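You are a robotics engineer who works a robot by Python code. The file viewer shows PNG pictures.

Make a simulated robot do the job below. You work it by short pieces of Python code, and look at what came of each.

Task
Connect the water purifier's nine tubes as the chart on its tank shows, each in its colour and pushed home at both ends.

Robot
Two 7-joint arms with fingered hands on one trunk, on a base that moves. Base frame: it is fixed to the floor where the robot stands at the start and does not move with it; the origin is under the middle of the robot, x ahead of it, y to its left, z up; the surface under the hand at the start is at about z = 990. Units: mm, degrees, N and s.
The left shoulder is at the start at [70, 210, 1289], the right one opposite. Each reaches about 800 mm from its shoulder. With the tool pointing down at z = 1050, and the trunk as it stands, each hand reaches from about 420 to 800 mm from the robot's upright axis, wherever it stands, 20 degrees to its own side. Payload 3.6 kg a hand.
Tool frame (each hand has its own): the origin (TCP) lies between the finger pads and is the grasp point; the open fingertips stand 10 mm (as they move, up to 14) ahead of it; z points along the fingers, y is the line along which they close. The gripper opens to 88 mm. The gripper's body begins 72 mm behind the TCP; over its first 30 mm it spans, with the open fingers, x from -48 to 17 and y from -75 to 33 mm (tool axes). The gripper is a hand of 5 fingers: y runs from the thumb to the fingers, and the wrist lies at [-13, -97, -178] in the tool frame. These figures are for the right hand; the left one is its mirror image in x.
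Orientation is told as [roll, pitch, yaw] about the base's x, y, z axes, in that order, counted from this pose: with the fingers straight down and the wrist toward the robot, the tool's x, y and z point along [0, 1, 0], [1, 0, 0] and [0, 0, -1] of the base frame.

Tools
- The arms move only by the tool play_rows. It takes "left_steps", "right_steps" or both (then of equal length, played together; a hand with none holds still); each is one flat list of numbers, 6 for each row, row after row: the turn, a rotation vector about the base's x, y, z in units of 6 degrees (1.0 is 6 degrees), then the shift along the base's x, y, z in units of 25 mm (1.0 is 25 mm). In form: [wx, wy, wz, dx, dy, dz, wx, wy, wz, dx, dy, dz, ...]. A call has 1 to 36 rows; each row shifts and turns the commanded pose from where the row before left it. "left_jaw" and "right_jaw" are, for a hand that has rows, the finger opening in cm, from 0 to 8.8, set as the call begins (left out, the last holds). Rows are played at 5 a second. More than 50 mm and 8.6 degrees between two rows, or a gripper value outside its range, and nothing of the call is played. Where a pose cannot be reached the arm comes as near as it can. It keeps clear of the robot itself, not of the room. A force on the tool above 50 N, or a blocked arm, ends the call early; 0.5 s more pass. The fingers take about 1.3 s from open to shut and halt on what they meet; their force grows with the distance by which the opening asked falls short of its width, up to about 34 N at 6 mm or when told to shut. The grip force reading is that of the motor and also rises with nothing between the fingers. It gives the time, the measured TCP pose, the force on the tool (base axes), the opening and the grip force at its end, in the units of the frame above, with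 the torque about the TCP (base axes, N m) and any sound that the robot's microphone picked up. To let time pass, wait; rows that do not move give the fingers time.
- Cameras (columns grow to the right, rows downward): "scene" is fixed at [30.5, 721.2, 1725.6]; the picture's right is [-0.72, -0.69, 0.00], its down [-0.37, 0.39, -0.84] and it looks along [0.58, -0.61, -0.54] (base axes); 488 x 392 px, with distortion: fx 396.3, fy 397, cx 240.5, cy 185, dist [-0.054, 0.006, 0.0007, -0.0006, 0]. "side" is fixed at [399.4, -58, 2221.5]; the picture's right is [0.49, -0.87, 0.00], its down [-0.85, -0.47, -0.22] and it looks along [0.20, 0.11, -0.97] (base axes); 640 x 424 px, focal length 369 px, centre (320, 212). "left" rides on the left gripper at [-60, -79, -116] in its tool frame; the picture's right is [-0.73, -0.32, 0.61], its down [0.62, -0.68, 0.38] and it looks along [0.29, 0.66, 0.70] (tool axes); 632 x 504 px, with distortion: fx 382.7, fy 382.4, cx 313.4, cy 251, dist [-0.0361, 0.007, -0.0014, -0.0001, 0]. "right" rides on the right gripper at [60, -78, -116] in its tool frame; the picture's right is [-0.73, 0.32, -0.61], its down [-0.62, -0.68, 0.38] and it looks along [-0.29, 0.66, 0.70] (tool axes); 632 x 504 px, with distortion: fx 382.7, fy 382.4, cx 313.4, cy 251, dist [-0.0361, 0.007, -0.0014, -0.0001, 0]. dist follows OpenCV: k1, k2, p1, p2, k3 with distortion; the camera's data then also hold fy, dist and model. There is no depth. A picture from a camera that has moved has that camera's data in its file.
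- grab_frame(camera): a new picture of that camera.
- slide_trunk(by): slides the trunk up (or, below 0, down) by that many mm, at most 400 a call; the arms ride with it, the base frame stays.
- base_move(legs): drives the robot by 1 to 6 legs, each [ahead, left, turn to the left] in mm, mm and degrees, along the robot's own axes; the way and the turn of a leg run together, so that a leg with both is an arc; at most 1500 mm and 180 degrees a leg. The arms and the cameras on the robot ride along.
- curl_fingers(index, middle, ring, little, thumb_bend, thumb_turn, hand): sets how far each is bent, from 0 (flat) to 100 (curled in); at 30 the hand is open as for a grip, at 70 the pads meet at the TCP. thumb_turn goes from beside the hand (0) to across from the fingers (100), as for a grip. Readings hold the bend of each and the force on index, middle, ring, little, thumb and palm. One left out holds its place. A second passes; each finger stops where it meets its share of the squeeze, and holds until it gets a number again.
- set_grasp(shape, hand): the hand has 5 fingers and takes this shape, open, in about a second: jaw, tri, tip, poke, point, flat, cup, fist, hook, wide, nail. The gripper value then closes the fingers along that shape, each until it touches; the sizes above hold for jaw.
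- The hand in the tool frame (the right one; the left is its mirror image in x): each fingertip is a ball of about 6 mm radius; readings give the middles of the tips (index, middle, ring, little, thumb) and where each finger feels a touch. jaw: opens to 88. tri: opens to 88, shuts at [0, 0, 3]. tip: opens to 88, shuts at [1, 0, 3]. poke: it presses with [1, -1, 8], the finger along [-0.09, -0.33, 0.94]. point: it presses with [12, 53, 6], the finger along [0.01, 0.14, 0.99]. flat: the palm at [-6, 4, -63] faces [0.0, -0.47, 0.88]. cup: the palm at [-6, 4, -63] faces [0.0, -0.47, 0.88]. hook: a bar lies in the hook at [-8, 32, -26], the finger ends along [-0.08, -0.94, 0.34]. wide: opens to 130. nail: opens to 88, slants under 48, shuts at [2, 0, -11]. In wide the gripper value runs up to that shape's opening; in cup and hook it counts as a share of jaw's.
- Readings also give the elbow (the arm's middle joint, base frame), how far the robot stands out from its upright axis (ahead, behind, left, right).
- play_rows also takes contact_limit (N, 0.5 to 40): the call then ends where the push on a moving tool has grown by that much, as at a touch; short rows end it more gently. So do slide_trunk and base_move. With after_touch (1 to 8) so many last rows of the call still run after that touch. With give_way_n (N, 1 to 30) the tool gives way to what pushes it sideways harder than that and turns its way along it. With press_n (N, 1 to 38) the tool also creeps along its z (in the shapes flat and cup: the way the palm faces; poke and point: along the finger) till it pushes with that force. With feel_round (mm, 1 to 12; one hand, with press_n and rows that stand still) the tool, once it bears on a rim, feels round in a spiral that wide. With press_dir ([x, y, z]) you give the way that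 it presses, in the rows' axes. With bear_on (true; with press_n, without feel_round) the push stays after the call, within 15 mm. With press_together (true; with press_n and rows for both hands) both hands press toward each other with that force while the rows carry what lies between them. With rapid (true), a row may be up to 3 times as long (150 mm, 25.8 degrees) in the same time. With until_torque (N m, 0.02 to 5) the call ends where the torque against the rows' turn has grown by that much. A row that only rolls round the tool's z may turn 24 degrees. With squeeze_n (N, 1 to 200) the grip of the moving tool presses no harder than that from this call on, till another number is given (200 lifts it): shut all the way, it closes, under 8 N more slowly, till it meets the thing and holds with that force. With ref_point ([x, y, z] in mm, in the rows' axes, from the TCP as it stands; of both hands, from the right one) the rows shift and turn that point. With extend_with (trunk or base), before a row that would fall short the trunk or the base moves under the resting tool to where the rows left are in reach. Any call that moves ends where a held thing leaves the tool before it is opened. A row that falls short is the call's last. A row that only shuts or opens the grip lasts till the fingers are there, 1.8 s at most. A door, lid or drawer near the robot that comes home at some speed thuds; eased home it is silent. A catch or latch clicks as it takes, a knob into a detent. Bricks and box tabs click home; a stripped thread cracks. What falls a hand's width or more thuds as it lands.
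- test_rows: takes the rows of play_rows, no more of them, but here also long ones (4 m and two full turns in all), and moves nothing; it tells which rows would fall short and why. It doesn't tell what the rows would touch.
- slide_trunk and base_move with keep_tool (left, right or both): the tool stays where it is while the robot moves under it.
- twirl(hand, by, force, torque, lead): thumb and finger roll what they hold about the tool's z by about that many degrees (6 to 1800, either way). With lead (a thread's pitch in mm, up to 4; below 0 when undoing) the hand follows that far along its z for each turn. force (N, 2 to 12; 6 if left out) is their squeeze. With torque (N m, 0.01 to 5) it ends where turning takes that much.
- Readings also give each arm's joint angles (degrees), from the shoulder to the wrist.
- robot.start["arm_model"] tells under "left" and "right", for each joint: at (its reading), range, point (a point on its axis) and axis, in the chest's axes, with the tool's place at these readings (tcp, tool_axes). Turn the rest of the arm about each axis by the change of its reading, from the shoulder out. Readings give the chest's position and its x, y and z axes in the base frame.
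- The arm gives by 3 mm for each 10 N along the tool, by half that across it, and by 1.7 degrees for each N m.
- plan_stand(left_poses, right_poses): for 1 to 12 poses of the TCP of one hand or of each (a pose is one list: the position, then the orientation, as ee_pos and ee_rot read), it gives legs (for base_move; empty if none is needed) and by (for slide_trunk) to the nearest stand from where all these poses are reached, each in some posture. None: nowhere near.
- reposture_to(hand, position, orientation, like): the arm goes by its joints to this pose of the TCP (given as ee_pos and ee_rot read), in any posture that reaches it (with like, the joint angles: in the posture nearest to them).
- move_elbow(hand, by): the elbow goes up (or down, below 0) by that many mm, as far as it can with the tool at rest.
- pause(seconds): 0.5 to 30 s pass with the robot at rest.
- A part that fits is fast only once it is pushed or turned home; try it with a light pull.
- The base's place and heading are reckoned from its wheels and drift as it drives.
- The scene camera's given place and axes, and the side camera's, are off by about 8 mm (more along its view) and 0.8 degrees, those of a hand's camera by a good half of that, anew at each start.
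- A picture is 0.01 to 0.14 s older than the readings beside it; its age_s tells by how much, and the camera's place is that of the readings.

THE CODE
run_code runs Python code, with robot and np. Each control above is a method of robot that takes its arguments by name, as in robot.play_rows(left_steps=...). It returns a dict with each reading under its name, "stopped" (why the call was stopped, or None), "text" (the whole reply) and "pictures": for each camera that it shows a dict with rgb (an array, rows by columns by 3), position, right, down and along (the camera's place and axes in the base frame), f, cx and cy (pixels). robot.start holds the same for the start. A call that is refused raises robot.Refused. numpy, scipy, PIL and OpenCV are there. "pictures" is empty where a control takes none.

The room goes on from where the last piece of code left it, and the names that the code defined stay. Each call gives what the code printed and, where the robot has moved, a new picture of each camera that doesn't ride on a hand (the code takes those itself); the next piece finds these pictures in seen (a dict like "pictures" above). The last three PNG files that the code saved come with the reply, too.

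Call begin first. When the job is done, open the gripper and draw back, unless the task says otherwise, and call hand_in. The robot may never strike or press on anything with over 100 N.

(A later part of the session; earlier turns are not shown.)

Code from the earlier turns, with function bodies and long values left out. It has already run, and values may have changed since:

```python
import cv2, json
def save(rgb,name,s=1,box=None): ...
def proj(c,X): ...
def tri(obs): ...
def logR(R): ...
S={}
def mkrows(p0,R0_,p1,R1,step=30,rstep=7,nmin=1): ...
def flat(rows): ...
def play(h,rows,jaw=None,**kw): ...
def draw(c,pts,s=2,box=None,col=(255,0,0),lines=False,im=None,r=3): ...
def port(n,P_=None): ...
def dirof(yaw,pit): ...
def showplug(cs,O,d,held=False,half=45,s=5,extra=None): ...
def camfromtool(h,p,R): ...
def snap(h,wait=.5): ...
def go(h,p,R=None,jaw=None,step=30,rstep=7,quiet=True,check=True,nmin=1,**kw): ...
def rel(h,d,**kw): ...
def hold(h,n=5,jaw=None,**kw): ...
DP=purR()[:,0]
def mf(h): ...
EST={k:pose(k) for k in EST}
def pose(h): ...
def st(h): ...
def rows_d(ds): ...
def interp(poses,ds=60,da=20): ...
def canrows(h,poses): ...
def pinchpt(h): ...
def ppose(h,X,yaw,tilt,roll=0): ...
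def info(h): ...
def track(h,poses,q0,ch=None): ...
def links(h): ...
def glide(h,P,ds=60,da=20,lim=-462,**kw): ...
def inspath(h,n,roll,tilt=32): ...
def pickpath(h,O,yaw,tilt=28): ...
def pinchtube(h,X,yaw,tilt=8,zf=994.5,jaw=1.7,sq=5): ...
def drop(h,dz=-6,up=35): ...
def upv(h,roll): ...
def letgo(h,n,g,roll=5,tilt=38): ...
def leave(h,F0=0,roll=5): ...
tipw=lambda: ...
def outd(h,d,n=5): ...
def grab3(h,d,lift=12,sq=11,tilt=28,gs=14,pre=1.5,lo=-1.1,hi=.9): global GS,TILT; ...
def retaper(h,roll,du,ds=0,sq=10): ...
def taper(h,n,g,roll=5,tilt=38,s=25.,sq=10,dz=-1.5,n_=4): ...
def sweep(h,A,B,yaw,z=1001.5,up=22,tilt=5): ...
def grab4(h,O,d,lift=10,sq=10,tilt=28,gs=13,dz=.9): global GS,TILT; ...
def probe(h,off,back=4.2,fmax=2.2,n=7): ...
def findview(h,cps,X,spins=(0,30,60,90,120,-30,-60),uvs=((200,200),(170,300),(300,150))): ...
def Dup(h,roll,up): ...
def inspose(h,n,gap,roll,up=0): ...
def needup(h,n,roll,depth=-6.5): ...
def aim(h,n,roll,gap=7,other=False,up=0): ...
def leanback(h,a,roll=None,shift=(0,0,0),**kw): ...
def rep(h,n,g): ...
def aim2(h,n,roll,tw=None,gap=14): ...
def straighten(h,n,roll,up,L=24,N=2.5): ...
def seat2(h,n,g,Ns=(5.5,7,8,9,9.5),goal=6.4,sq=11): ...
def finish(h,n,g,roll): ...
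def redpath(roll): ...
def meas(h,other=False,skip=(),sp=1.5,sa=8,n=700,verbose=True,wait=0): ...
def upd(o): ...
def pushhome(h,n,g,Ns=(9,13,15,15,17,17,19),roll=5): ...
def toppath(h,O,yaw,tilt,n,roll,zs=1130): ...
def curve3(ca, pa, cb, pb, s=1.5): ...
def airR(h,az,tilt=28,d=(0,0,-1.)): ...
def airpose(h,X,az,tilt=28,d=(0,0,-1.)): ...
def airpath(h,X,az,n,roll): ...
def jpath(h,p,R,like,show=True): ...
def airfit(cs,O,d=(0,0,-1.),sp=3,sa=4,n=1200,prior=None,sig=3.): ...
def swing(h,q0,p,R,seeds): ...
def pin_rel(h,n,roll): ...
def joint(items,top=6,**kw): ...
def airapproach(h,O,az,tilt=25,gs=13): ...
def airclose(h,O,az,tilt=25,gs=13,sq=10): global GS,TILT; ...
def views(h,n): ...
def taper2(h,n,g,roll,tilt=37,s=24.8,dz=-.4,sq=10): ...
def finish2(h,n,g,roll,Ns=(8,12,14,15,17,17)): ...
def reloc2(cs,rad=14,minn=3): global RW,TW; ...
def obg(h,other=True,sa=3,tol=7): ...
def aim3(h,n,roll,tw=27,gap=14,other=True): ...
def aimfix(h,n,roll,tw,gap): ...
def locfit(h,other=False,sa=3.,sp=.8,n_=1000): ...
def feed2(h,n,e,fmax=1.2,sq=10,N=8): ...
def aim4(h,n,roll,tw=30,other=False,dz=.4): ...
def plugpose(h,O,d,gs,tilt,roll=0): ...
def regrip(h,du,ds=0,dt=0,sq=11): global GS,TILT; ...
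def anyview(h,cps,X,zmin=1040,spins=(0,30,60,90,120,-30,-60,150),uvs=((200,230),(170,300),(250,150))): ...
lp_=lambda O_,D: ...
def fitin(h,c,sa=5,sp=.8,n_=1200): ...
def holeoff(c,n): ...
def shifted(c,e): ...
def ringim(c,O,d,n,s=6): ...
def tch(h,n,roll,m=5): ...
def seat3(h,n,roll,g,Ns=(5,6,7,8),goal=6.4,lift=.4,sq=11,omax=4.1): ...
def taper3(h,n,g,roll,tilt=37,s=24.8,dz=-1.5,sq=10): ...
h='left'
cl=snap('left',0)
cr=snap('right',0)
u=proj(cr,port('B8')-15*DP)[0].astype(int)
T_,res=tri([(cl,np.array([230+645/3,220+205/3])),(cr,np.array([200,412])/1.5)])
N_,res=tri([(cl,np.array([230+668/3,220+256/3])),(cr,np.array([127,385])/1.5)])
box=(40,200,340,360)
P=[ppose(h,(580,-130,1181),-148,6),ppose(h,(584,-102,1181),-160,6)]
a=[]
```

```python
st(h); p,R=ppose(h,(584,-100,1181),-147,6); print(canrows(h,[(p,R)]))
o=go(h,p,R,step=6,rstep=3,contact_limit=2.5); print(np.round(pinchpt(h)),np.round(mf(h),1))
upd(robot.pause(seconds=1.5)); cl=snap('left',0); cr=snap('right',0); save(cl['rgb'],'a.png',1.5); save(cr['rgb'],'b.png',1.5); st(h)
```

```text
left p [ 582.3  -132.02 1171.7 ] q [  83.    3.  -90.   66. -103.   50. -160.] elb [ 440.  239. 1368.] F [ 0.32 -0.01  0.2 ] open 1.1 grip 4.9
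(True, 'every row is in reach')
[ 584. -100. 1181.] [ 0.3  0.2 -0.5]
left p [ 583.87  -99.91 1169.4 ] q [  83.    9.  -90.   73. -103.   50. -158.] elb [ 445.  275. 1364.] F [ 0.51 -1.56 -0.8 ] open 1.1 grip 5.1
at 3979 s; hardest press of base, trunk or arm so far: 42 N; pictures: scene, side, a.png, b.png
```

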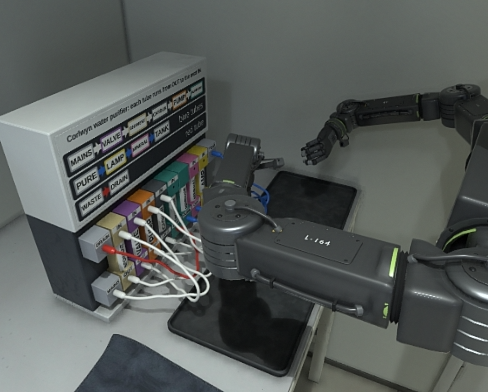

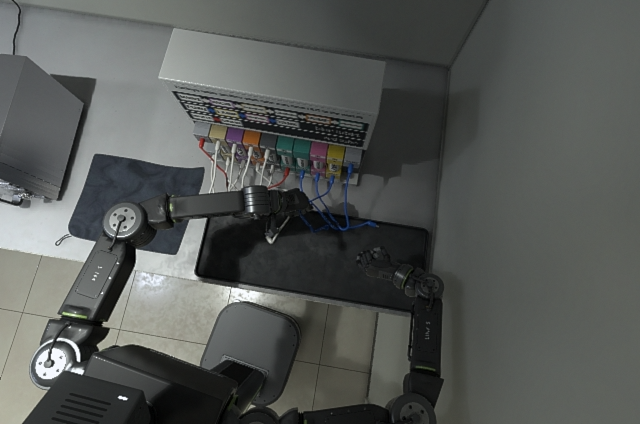

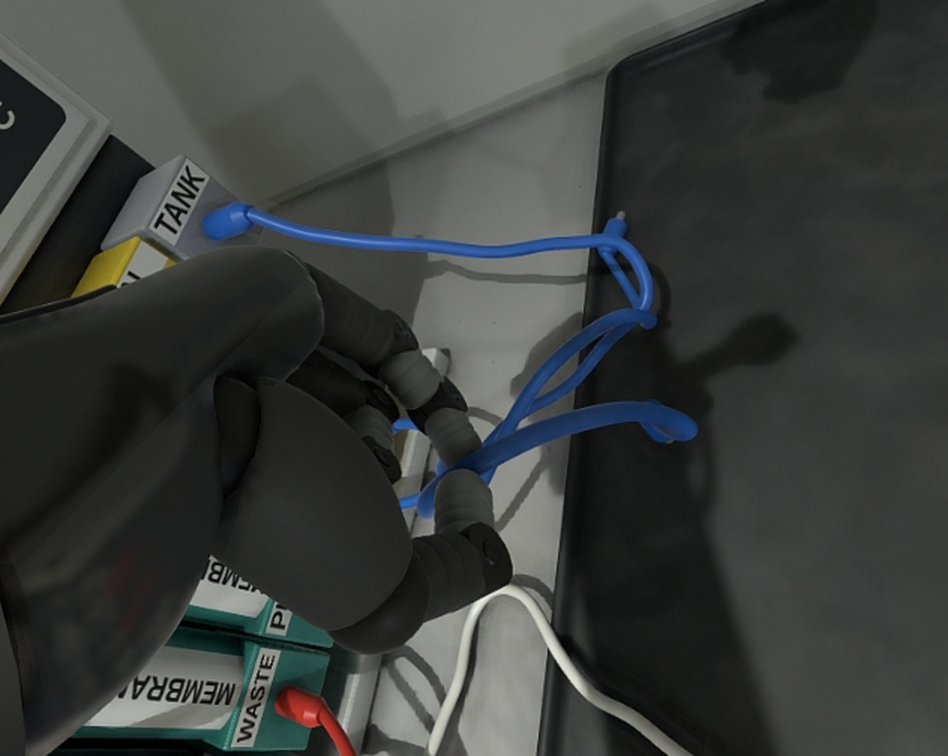

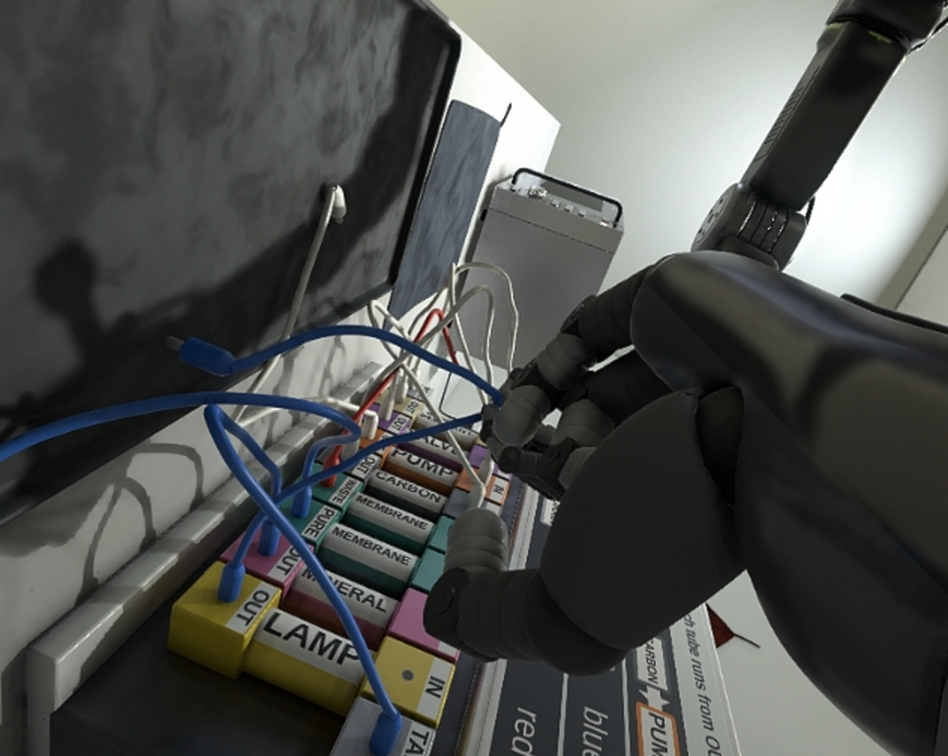

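```python
T_,res=tri([(cl,np.array([652,412])/1.5),(cr,np.array([232,366])/1.5)]); print(T_,res)
N_,res=tri([(cl,np.array([672,441])/1.5),(cr,np.array([167,340])/1.5)]); print(N_,res)
O,d,sb=airfit([cr],(T_+[0,0,-29]+N_+[0,0,12])/2,sig=4); save(showplug([cl,cr],O,d),'b.png',.8)
X=O+[0,0,13]; q0=S['right_joint angles']
for az in (20,30,40,50,60):
  for tl in (28,35):
    A=dirof(az,0); PR=[airpose('right',X-90*A+[0,0,35],az,tl),airpose('right',X-24*A,az,tl),airpose('right',X,az,tl)]
    w,Q,E=track('right',interp([EST['right']]+PR),q0); p,R=PR[-1]; cp_=camfromtool('right',p,R)[0]
    print(az,tl,np.round(w),np.round(Q[-1,0]),'cam',np.round(cp_),'thumb kn',np.round(p+R@[0,-55,-25]),canrows('right',PR)[0])
```

```text
[ 580.09 -178.78 1041.28] [array([-3.3, -1.3]), array([-0.2, -3.1])]
[ 580.63 -179.35 1001.98] [array([-2.5, -0.9]), array([-0.1, -2.4])]
  air plug [ 581.7 -180.7 1015.6] [-0.03 -0.01 -1.  ] score 1.66
20 28 [-1.] [ 58.  46. -91.  64. -12.  44.  -5.] cam [ 495. -296. 1026.] thumb kn [ 589. -236. 1037.] True
20 35 [-1.] [ 61.  45. -93.  64. -19.  44.   7.] cam [ 495. -295. 1040.] thumb kn [ 590. -236. 1039.] True
30 28 [-1.] [ 60.  40. -93.  51. -14.  60.  -7.] cam [ 516. -309. 1026.] thumb kn [ 599. -234. 1037.] True
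30 35 [-1.] [ 63.  40. -95.  52. -19.  59.   2.] cam [ 517. -309. 1040.] thumb kn [ 600. -234. 1039.] True
40 28 [-1.] [ 63.  31. -98.  33. -12.  77. -12.] cam [ 539. -318. 1026.] thumb kn [ 608. -230. 1037.] True
40 35 [-1.] [  65.   31. -100.   36.  -17.   75.   -4.] cam [ 540. -318. 1040.] thumb kn [ 609. -230. 1039.] True
50 28 [-54.] [  73.   28. -129.   33.   10.   80.  -21.] cam [ 564. -324. 1026.] thumb kn [ 616. -225. 1037.] False
50 35 [-25.] [  73.   27. -126.   33.    2.   80.  -14.] cam [ 564. -323. 1040.] thumb kn [ 617. -224. 1039.] False
60 28 [-120.] [  79.   27. -142.   38.   16.   80.  -27.] cam [ 589. -325. 1026.] thumb kn [ 623. -218. 1037.] False
60 35 [-107.] [  81.   25. -146.   36.   14.   80.  -21.] cam [ 589. -324. 1040.] thumb kn [ 624. -217. 1039.] False
at 3979 s; hardest press of base, trunk or arm so far: 42 N; pictures: scene, side, b.png
```

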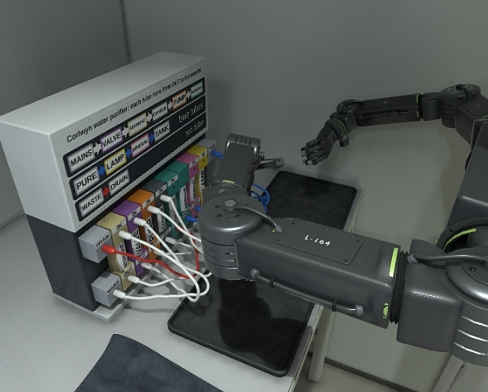

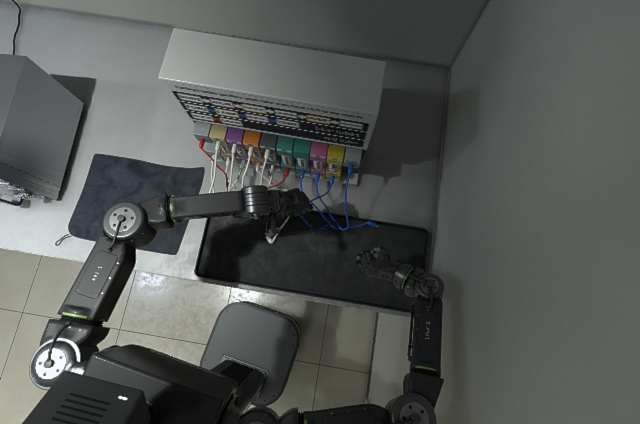

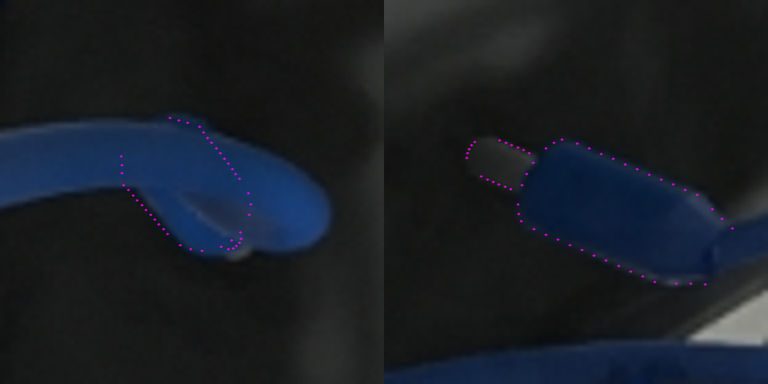

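```python
pr=[(234,366),(255,358),(280,345),(310,335),(345,331),(385,335),(420,350),(460,372),(495,395)]
pl=[(650,415),(665,428),(682,436),(692,428),(682,417),(655,410),(620,412),(570,420),(520,441),(470,470)]
TB=curve3(cr,pr,cl,pl,1.5)
print(S['right_fingertips'],S['right_bend'])
```

```text
[ 582.6 -178.1 1042.6] res 0.2
[ 575.7 -173.7 1051.4] res 0.1
[ 568.4 -162.9 1058.9] res 0.1
[ 560.2 -154.1 1070.8] res 0.1
[ 551.4 -151.3 1088.9] res 0.1
[ 548.3 -143.2 1109.1] res 0.4
[ 552.  -136.3 1129.2] res 0.2
[ 561.  -123.9 1153.6] res 0.1
[ 576.  -103.3 1177.2] res 0.2
[[2.5, 16.6, -10.1], [-6.9, -3.3, -39.7], [-21.2, -6.7, -46.3], [-30.2, -6.3, -51.7], [0.9, -17.6, -12.2]] [71.0, 93.0, 95.0, 96.0, 50.0, 100.0]
at 3979 s; hardest press of base, trunk or arm so far: 42 N; pictures: none, as the robot has not moved
```

```python
h='right'; az=28; tl=12; A=dirof(az,0); Pc=np.array([549.5,-146,1100.])
hold(h,3,jaw=2.6,squeeze_n=20)
PR=[airpose(h,Pc-85*A+[0,0,25],az,tl),airpose(h,Pc-30*A,az,tl)]
PP=PR+[airpose(h,Pc+6*A,az,tl),airpose(h,[555,-160,1052],az,tl),airpose(h,[470,-170,1110],az,tl),airpose(h,[440,-170,1130],az,tl)]
print(canrows(h,PP)); w,Q,E=track(h,interp([EST[h]]+PP),S[h+'_joint angles']); print(np.round(Q[::2,0]),np.round(E[:,0,1].min()))
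glide(h,PR,lim=-470); cr=snap(h); cl=snap('left',0)
save(draw(cr,np.vstack([TB,Pc]),1.5,None,(255,0,255)),'a.png'); save(draw(cl,np.vstack([TB,Pc]),1.5,None,(255,0,255)),'b.png')
```

```text
(True, 'every row is in reach')
[[ 77.  72. -95.  78. -17.  65.   8.]
 [ 63.  72. -91.  91.  -6.  52. -13.]
 [ 55.  64. -88.  90.  -1.  47. -24.]
 [ 57.  53. -87.  79.  -3.  47. -21.]
 [ 51.  58. -85.  83.  -3.  48. -26.]
 [ 48.  75. -83. 104.  -2.  43. -26.]] -411.0
at 3986 s; hardest press of base, trunk or arm so far: 42 N; pictures: scene, side, a.png, b.png
```

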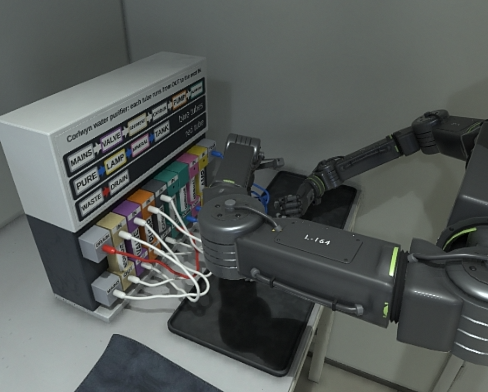

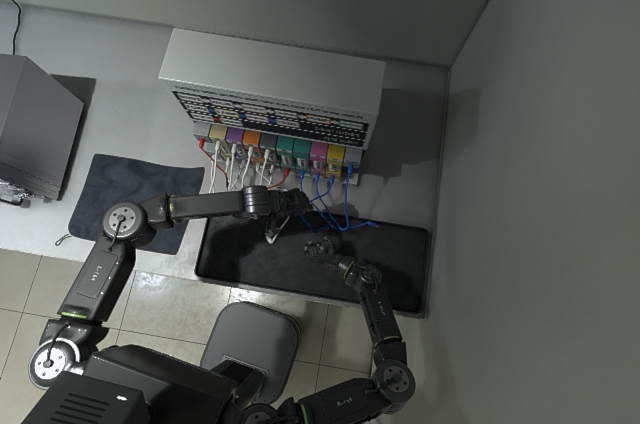

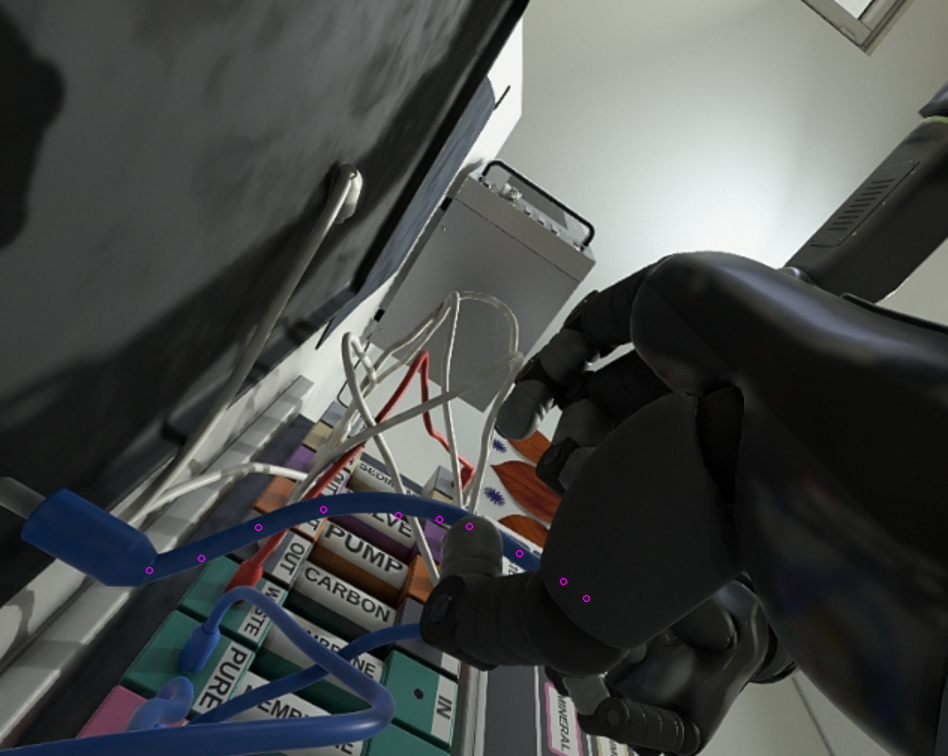

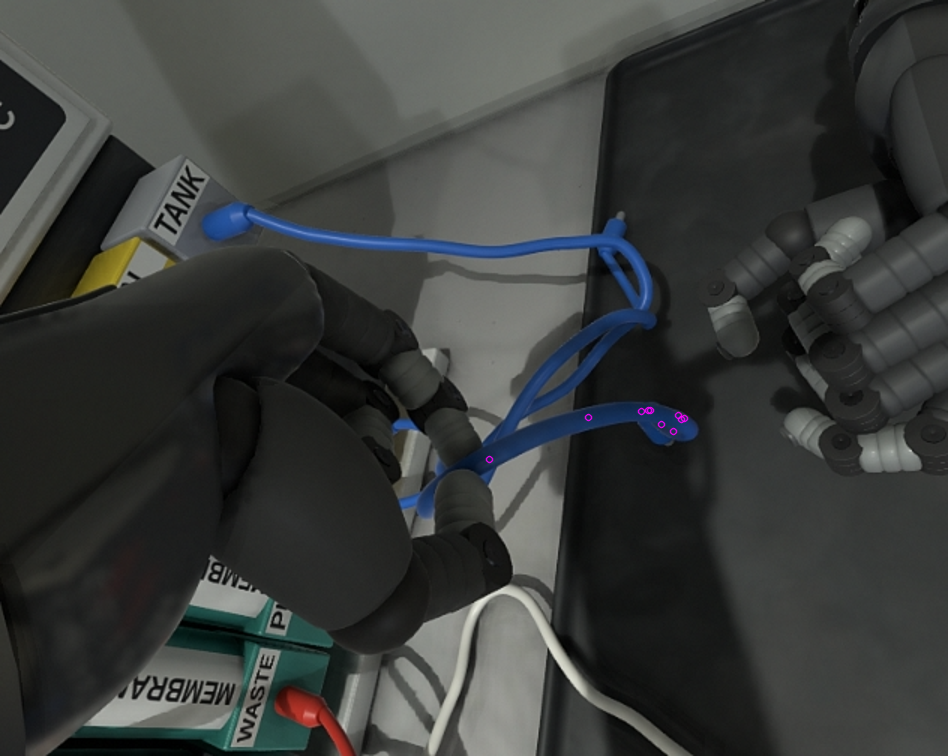

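```python
Y_=np.cross([0,0,1.],A)
go(h,*airpose(h,Pc+6*A+1.*Y_,az,tl),step=5,contact_limit=2.5); r1=snap(h); l1=snap('left',0); print(pinchpt(h))
hold(h,9,jaw=0,squeeze_n=5); info(h); r2=snap(h); l2=snap('left',0); print(S[h+'_opening'])
save(np.vstack([np.hstack([r1['rgb'][200:440,60:420],r2['rgb'][200:440,60:420]]),np.hstack([l1['rgb'][140:380,272:632],l2['rgb'][140:380,272:632]])]),'a.png',1.7)
```

```text
[ 554.6  -142.65 1099.46]
   bend [76.0, 99.0] [50.0, 100.0] I [4.2, 2.4, -10.2] M [-6.7, -1.4, -47.9] T [1.8, -8.8, -12.6] ff [0.0, 0.0, 0.0] touch []
0.1
at 3995 s; hardest press of base, trunk or arm so far: 42 N; pictures: scene, side, a.png
```

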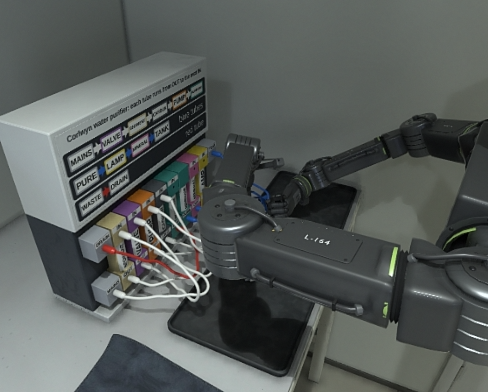

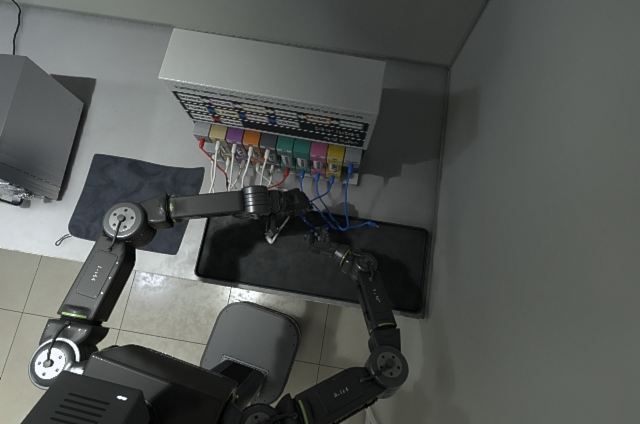

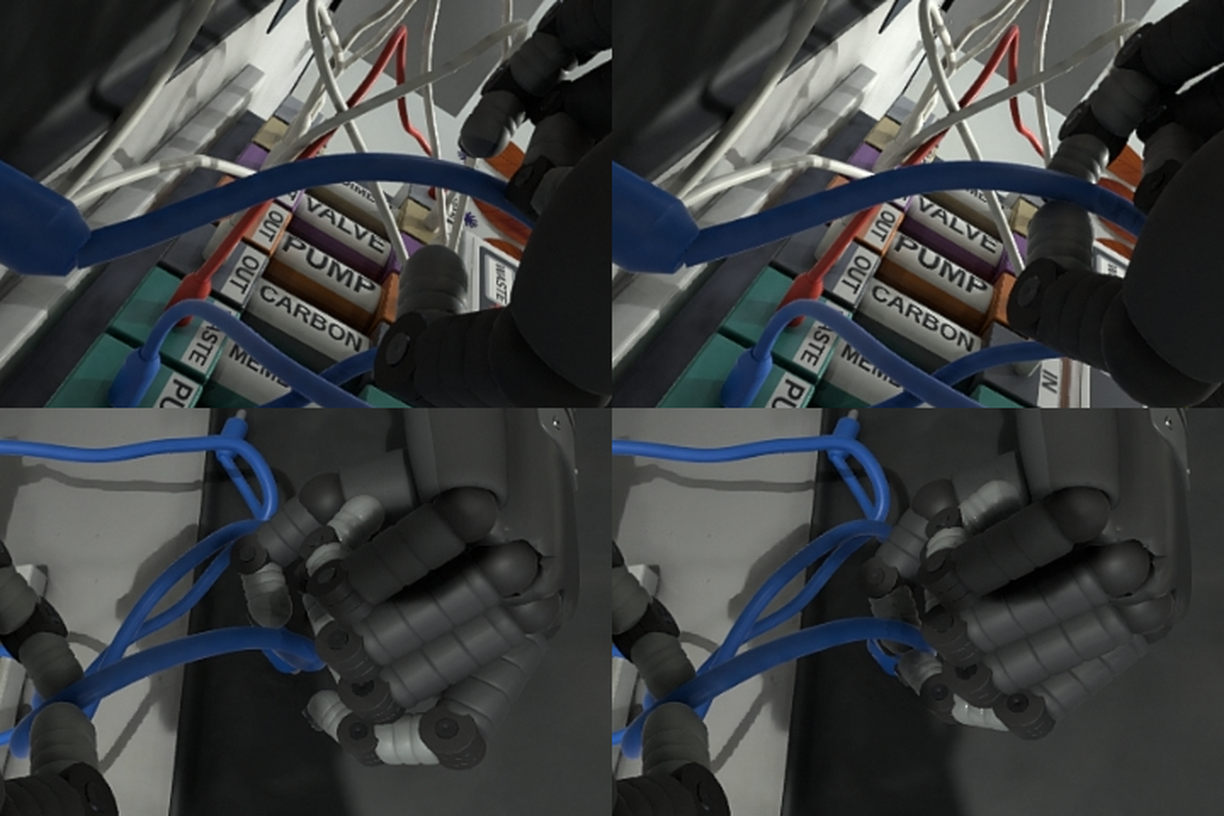

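```python
a=[]
for X in ([530,-165,1088],[505,-180,1082]):
    o=go(h,*airpose(h,X,az,tl),step=5,contact_limit=1.8); r1=snap(h); l1=snap('left',0); print(np.round(pinchpt(h)),np.round(mf(h),1),np.round(mf('left'),1)); a.append(np.hstack([r1['rgb'],l1['rgb']]))
    if o['stopped']: break
save(np.vstack(a),'a.png',1.)
```

```text
STOPPED: stopped in row 4 (right hand): the force on the tool changed by as much as was asked; the 
go right err [20.4  17.68 10.09] rot [-0.18 -0.09 -0.13] q [ 59.  54. -92.  80.   1.  47. -25.]
[ 549. -148. 1099.] [ 0.4  0.1 -0.2] [ 0.9 -0.5 -0.4]
at 3997 s; hardest press of base, trunk or arm so far: 42 N; pictures: scene, side, a.png
```

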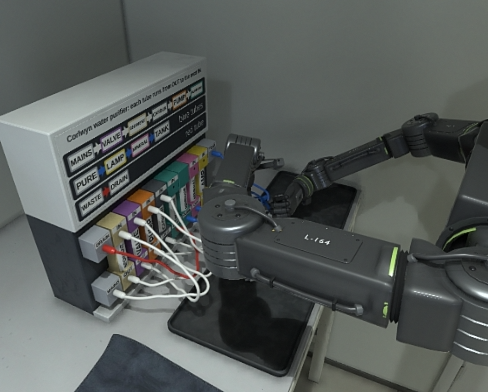

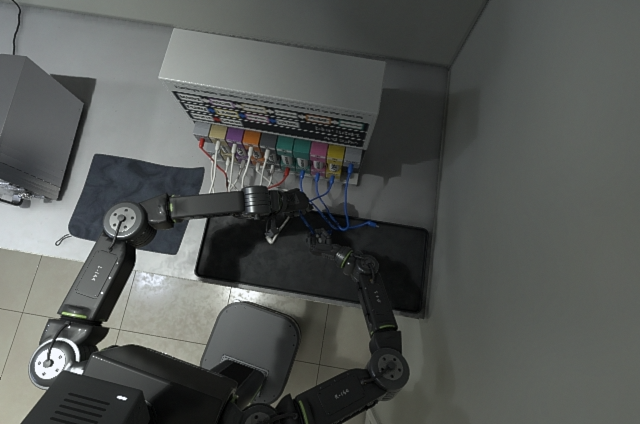

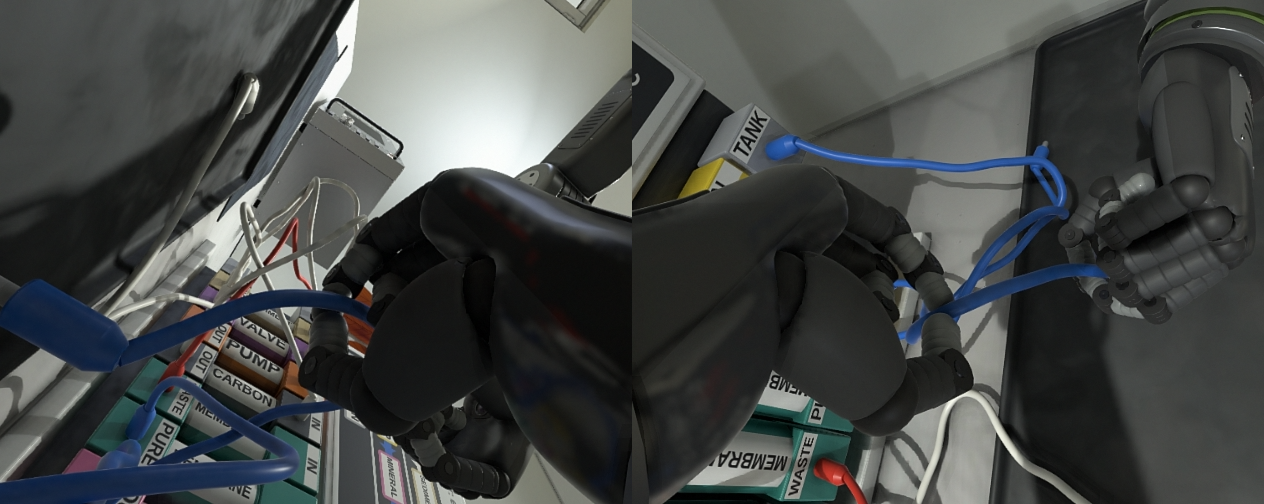

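```python
a=[]
for X in ([535,-163,1083],[515,-180,1072]):
    o=go(h,*airpose(h,X,az,tl),step=5,contact_limit=3); r1=snap(h); l1=snap('left',0); print(np.round(pinchpt(h)),np.round(mf(h),1),np.round(mf('left'),1)); a.append(np.hstack([r1['rgb'],l1['rgb']]))
    if o['stopped']: break
save(np.vstack(a),'a.png',1.)
```

```text
[ 536. -162. 1083.] [0.3 0.2 0.2] [-0.  -0.6 -1.3]
[ 514. -180. 1073.] [ 0.6 -0.1 -0.2] [ 0.5 -0.5 -0.7]
at 4003 s; hardest press of base, trunk or arm so far: 42 N; pictures: scene, side, a.png
```

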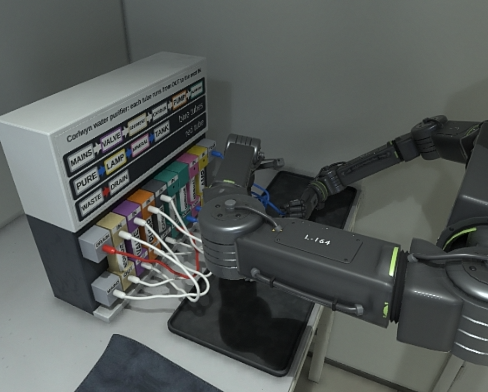

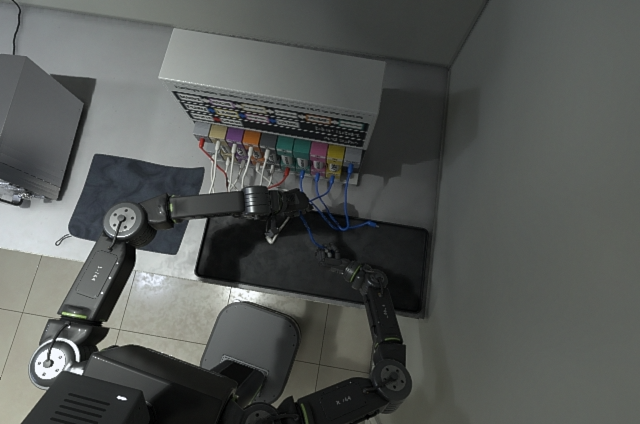

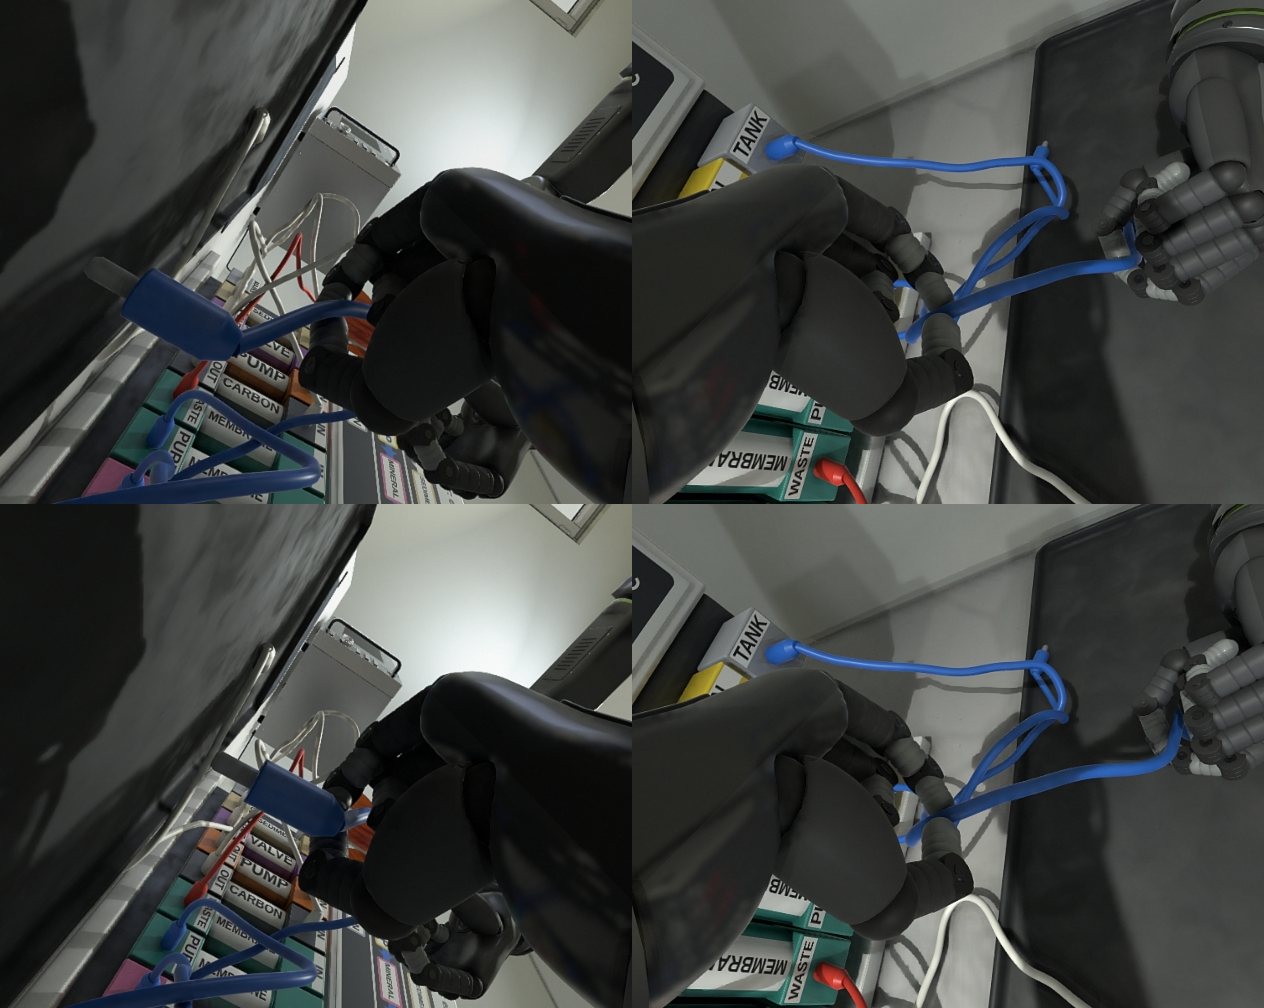

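```python
def go2(PL,PR,step=5,rstep=2.5,**kw):
    (pl,Rl),(pr,Rr)=EST['left'],EST['right']
    m=int(max(np.linalg.norm(PL[0]-pl)/step,np.linalg.norm(PR[0]-pr)/step,np.linalg.norm(logR(PL[1]@Rl.T))/rstep,np.linalg.norm(logR(PR[1]@Rr.T))/rstep))+1
    a=mkrows(pl,Rl,*PL,1e3,1e3,nmin=m)+[[0]*6]*2; b=mkrows(pr,Rr,*PR,1e3,1e3,nmin=m)+[[0]*6]*2; assert len(a)==len(b)<=36
    o=upd(robot.play_rows(left_steps=flat(a),right_steps=flat(b),**kw)); EST['left']=pose('left'); EST['right']=pose('right')
    print('  L',np.round(pinchpt('left')),np.round(mf('left'),1),'R',np.round(pinchpt('right')),np.round(mf('right'),1),o['stopped']); return o
Tp=port('B8')-29*DP
Ls=[(584,-100,1181),(545,-108,1168),(505,-112,1158),(470,-115,1150)]; Rs=[(475,-172,1122),(455,-172,1118),(438,-172,1110),(425,-172,1103)]
print([round(np.linalg.norm(np.array(l)-Tp)+np.linalg.norm(np.array(l)-r)) for l,r in zip(Ls,Rs)])
PLs=[ppose('left',l,y,6) for l,y in zip(Ls,(-147,-144,-141,-138))]; PRs=[airpose('right',r,az,tl) for r in Rs]
print(canrows('left',PLs),canrows('right',PRs)); a=[]
for k in range(2):
    o=go2(PLs[k],PRs[k],contact_limit=3); r1=snap(h); l1=snap('left',0); a.append(np.hstack([r1['rgb'],l1['rgb']]))
    if o['stopped']: break
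save(np.vstack(a),'a.png',1.)
```

```text
[341, 337, 346, 358]
(True, 'every row is in reach') (True, 'every row is in reach')
  L [ 584. -100. 1182.] [ 0.4 -0.3 -0.2] R [ 476. -171. 1120.] [-0.1 -0.2 -0.2] None
STOPPED: stopped in row 9 (left hand): the force on the tool changed by as much as was asked; the c
  L [ 557. -105. 1171.] [0.5 0.1 0. ] R [ 462. -170. 1118.] [-0.   0.  -0.2] stopped in row 9 (left hand): the force on the tool changed by as much as was asked; the commanded pose now lies on the row's line, as far along as the tool got
at 4014 s; hardest press of base, trunk or arm so far: 42 N; pictures: scene, side, a.png
```

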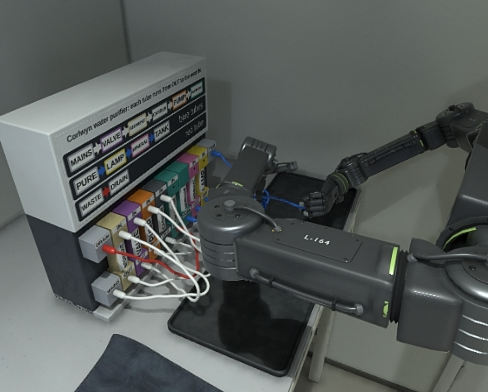

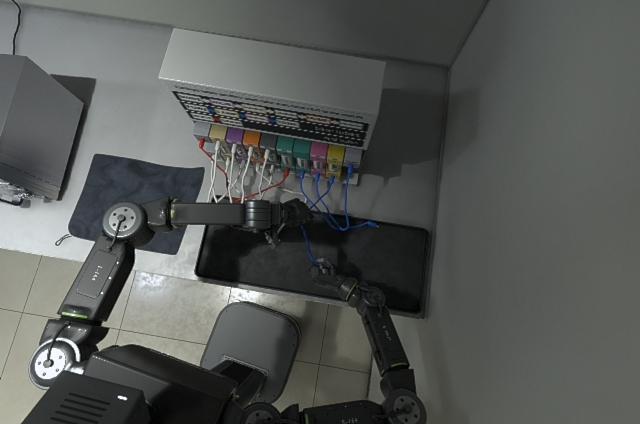

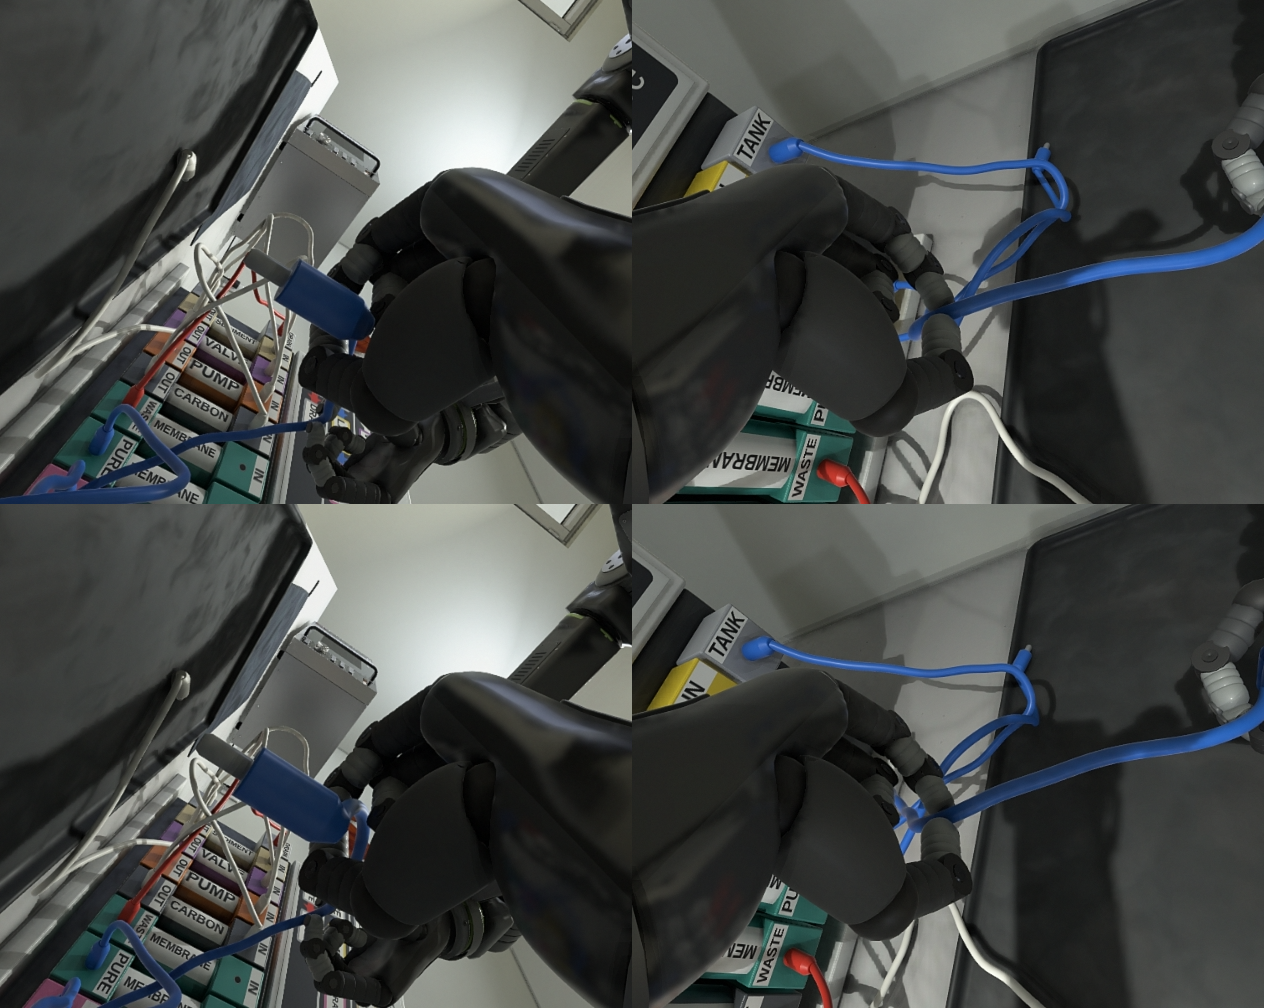

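```python
a=[]
for l,y,r in [((530,-110,1163),-143,(452,-172,1116)),((505,-112,1158),-141,(442,-172,1112))]:
    o=go2(ppose('left',l,y,6),airpose('right',r,az,tl),contact_limit=4); r1=snap(h); l1=snap('left',0); a.append(np.hstack([r1['rgb'],l1['rgb']]))
    if o['stopped'] or np.linalg.norm(mf('left'))>2.5: break
save(np.vstack(a),'a.png',1.)
```

```text
STOPPED: stopped in row 4 (left hand): the force on the tool changed by as much as was asked; the c
  L [ 550. -107. 1167.] [ 2.6 -1.1 -1.5] R [ 459. -173. 1118.] [ 0.2  0.2 -0.1] stopped in row 4 (left hand): the force on the tool changed by as much as was asked; the commanded pose now lies on the row's line, as far along as the tool got
at 4019 s; hardest press of base, trunk or arm so far: 42 N; pictures: scene, side, a.png
```

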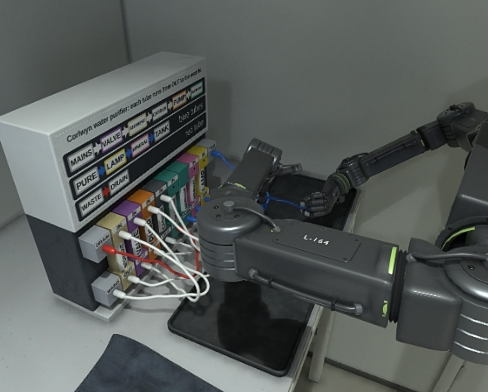

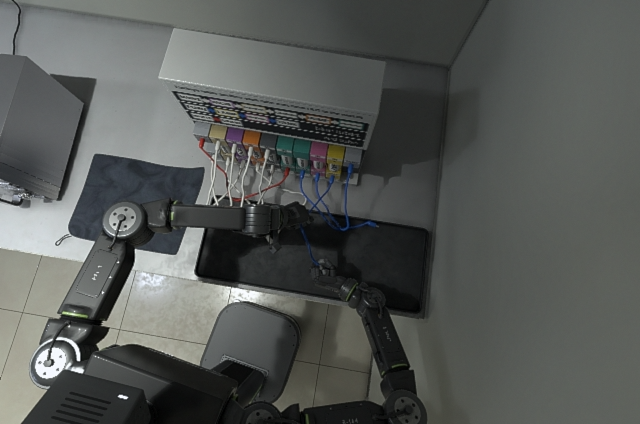

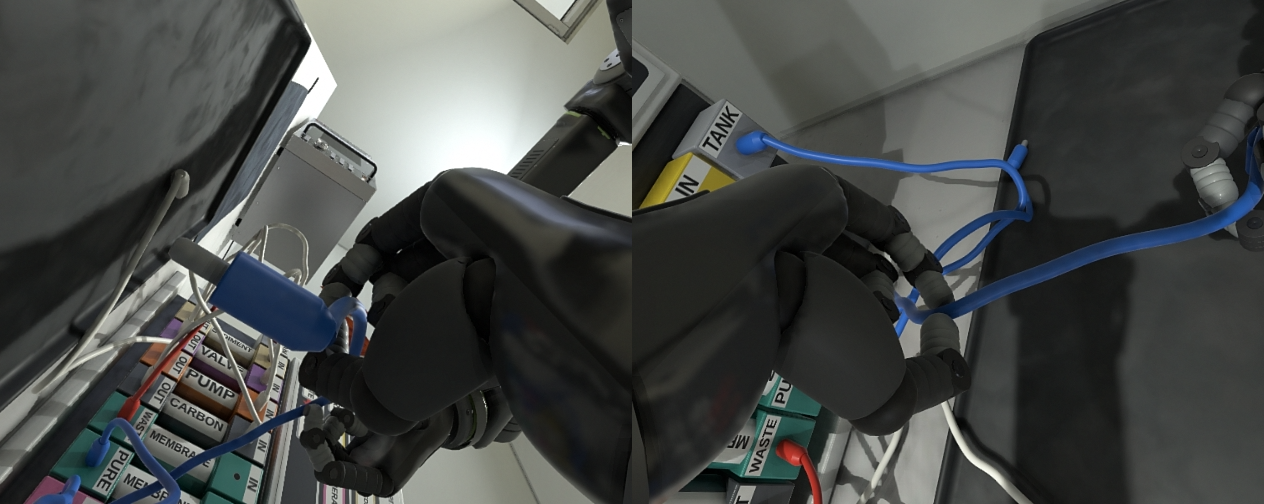

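```python
h='left'; EST[h]=pose(h); rel(h,[13,-4,-6],step=4); l0=snap(h); print(np.round(mf(h),1))
play(h,rows_d([[0,0,-2.5]]*4)+[[0]*6]*2,jaw=1.3,squeeze_n=20); l1=snap(h,0); info(h)
save(np.hstack([x['rgb'][200:420,220:460] for x in (l0,l1)]),'a.png',2.6); save(snap('right',0)['rgb'],'b.png',1.3)
```

```text
[-0.4 -0.7 -0.9]
   bend [72.0, 93.0] [50.0, 100.0] I [-2.1, 12.9, -10.4] M [6.9, -3.9, -38.9] T [-2.3, -14.0, -12.6] ff [0.1, 0.0, 0.0] touch []
at 4023 s; hardest press of base, trunk or arm so far: 42 N; pictures: scene, side, a.png, b.png
```

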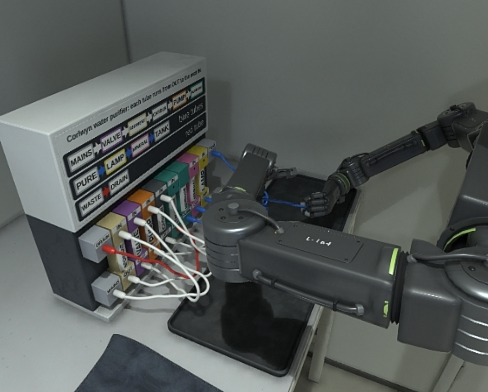

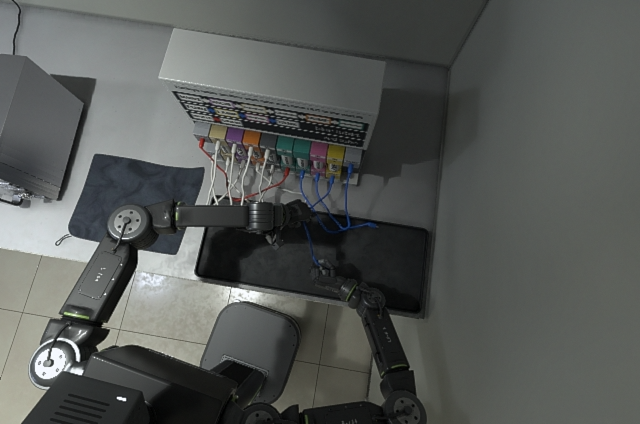

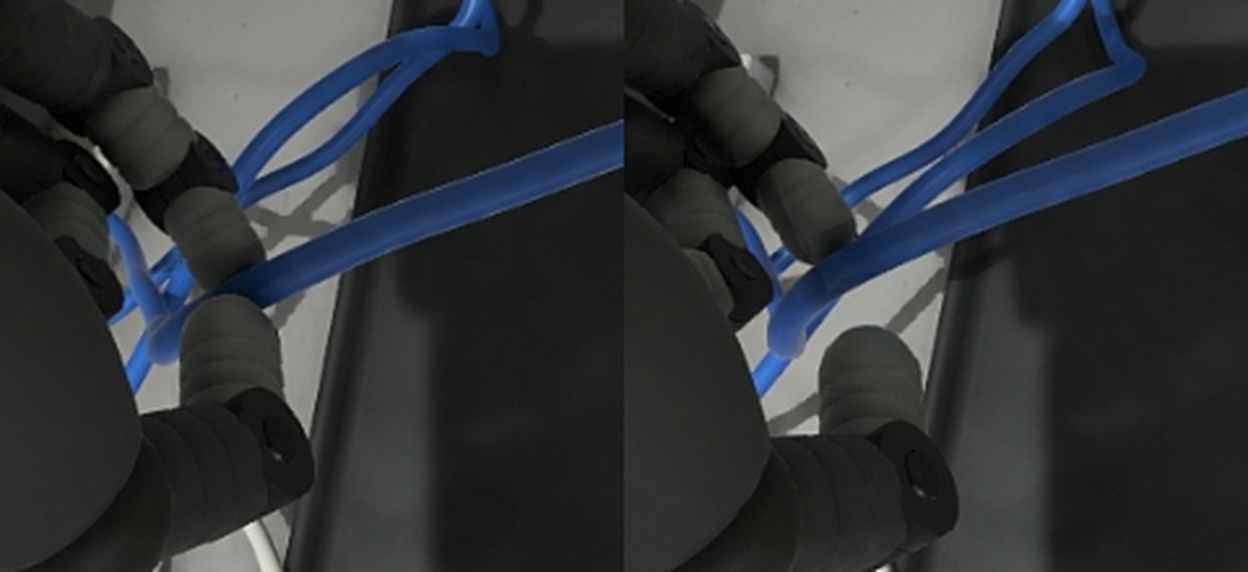

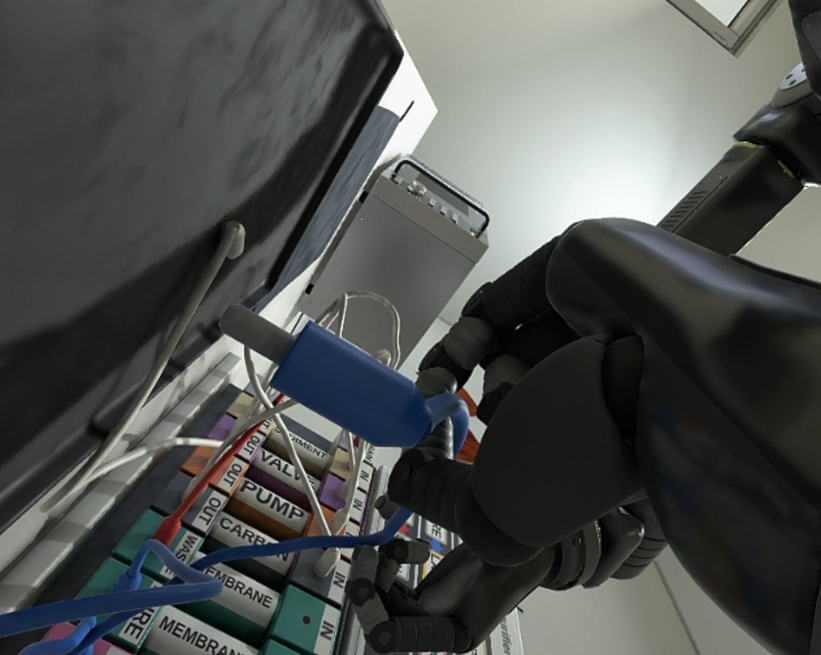

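```python
rel(h,[0,-1.5,-2],step=2); hold(h,8,jaw=0,squeeze_n=5); info(h); print(S[h+'_opening']); l0=snap(h)
o=go2(ppose('left',(535,-122,1144),-143,6),airpose('right',(455,-173,1116),az,tl),contact_limit=4); l1=snap(h); r1=snap('right',0); info(h)
save(np.hstack([l0['rgb'][120:420,220:632],l1['rgb'][120:420,220:632]]),'a.png',1.5); save(r1['rgb'],'b.png',1.3)
```

```text
bend [75.0, 99.0] [50.0, 100.0] I [-3.2, 4.5, -10.0] M [7.0, -1.3, -47.8] T [-2.9, -8.7, -11.3] ff [0.0, 0.0, 0.1] touch []
0.7
  L [ 536. -121. 1143.] [ 3.3 -0.9 -0. ] R [ 456. -173. 1115.] [-0.  -0.4  0.2] None
   bend [75.0, 99.0] [50.0, 100.0] I [-3.5, 5.9, -8.6] M [7.0, -1.3, -47.8] T [-2.9, -8.7, -11.3] ff [0.0, 0.0, 0.0] touch []
at 4030 s; hardest press of base, trunk or arm so far: 42 N; pictures: scene, side, a.png, b.png
```

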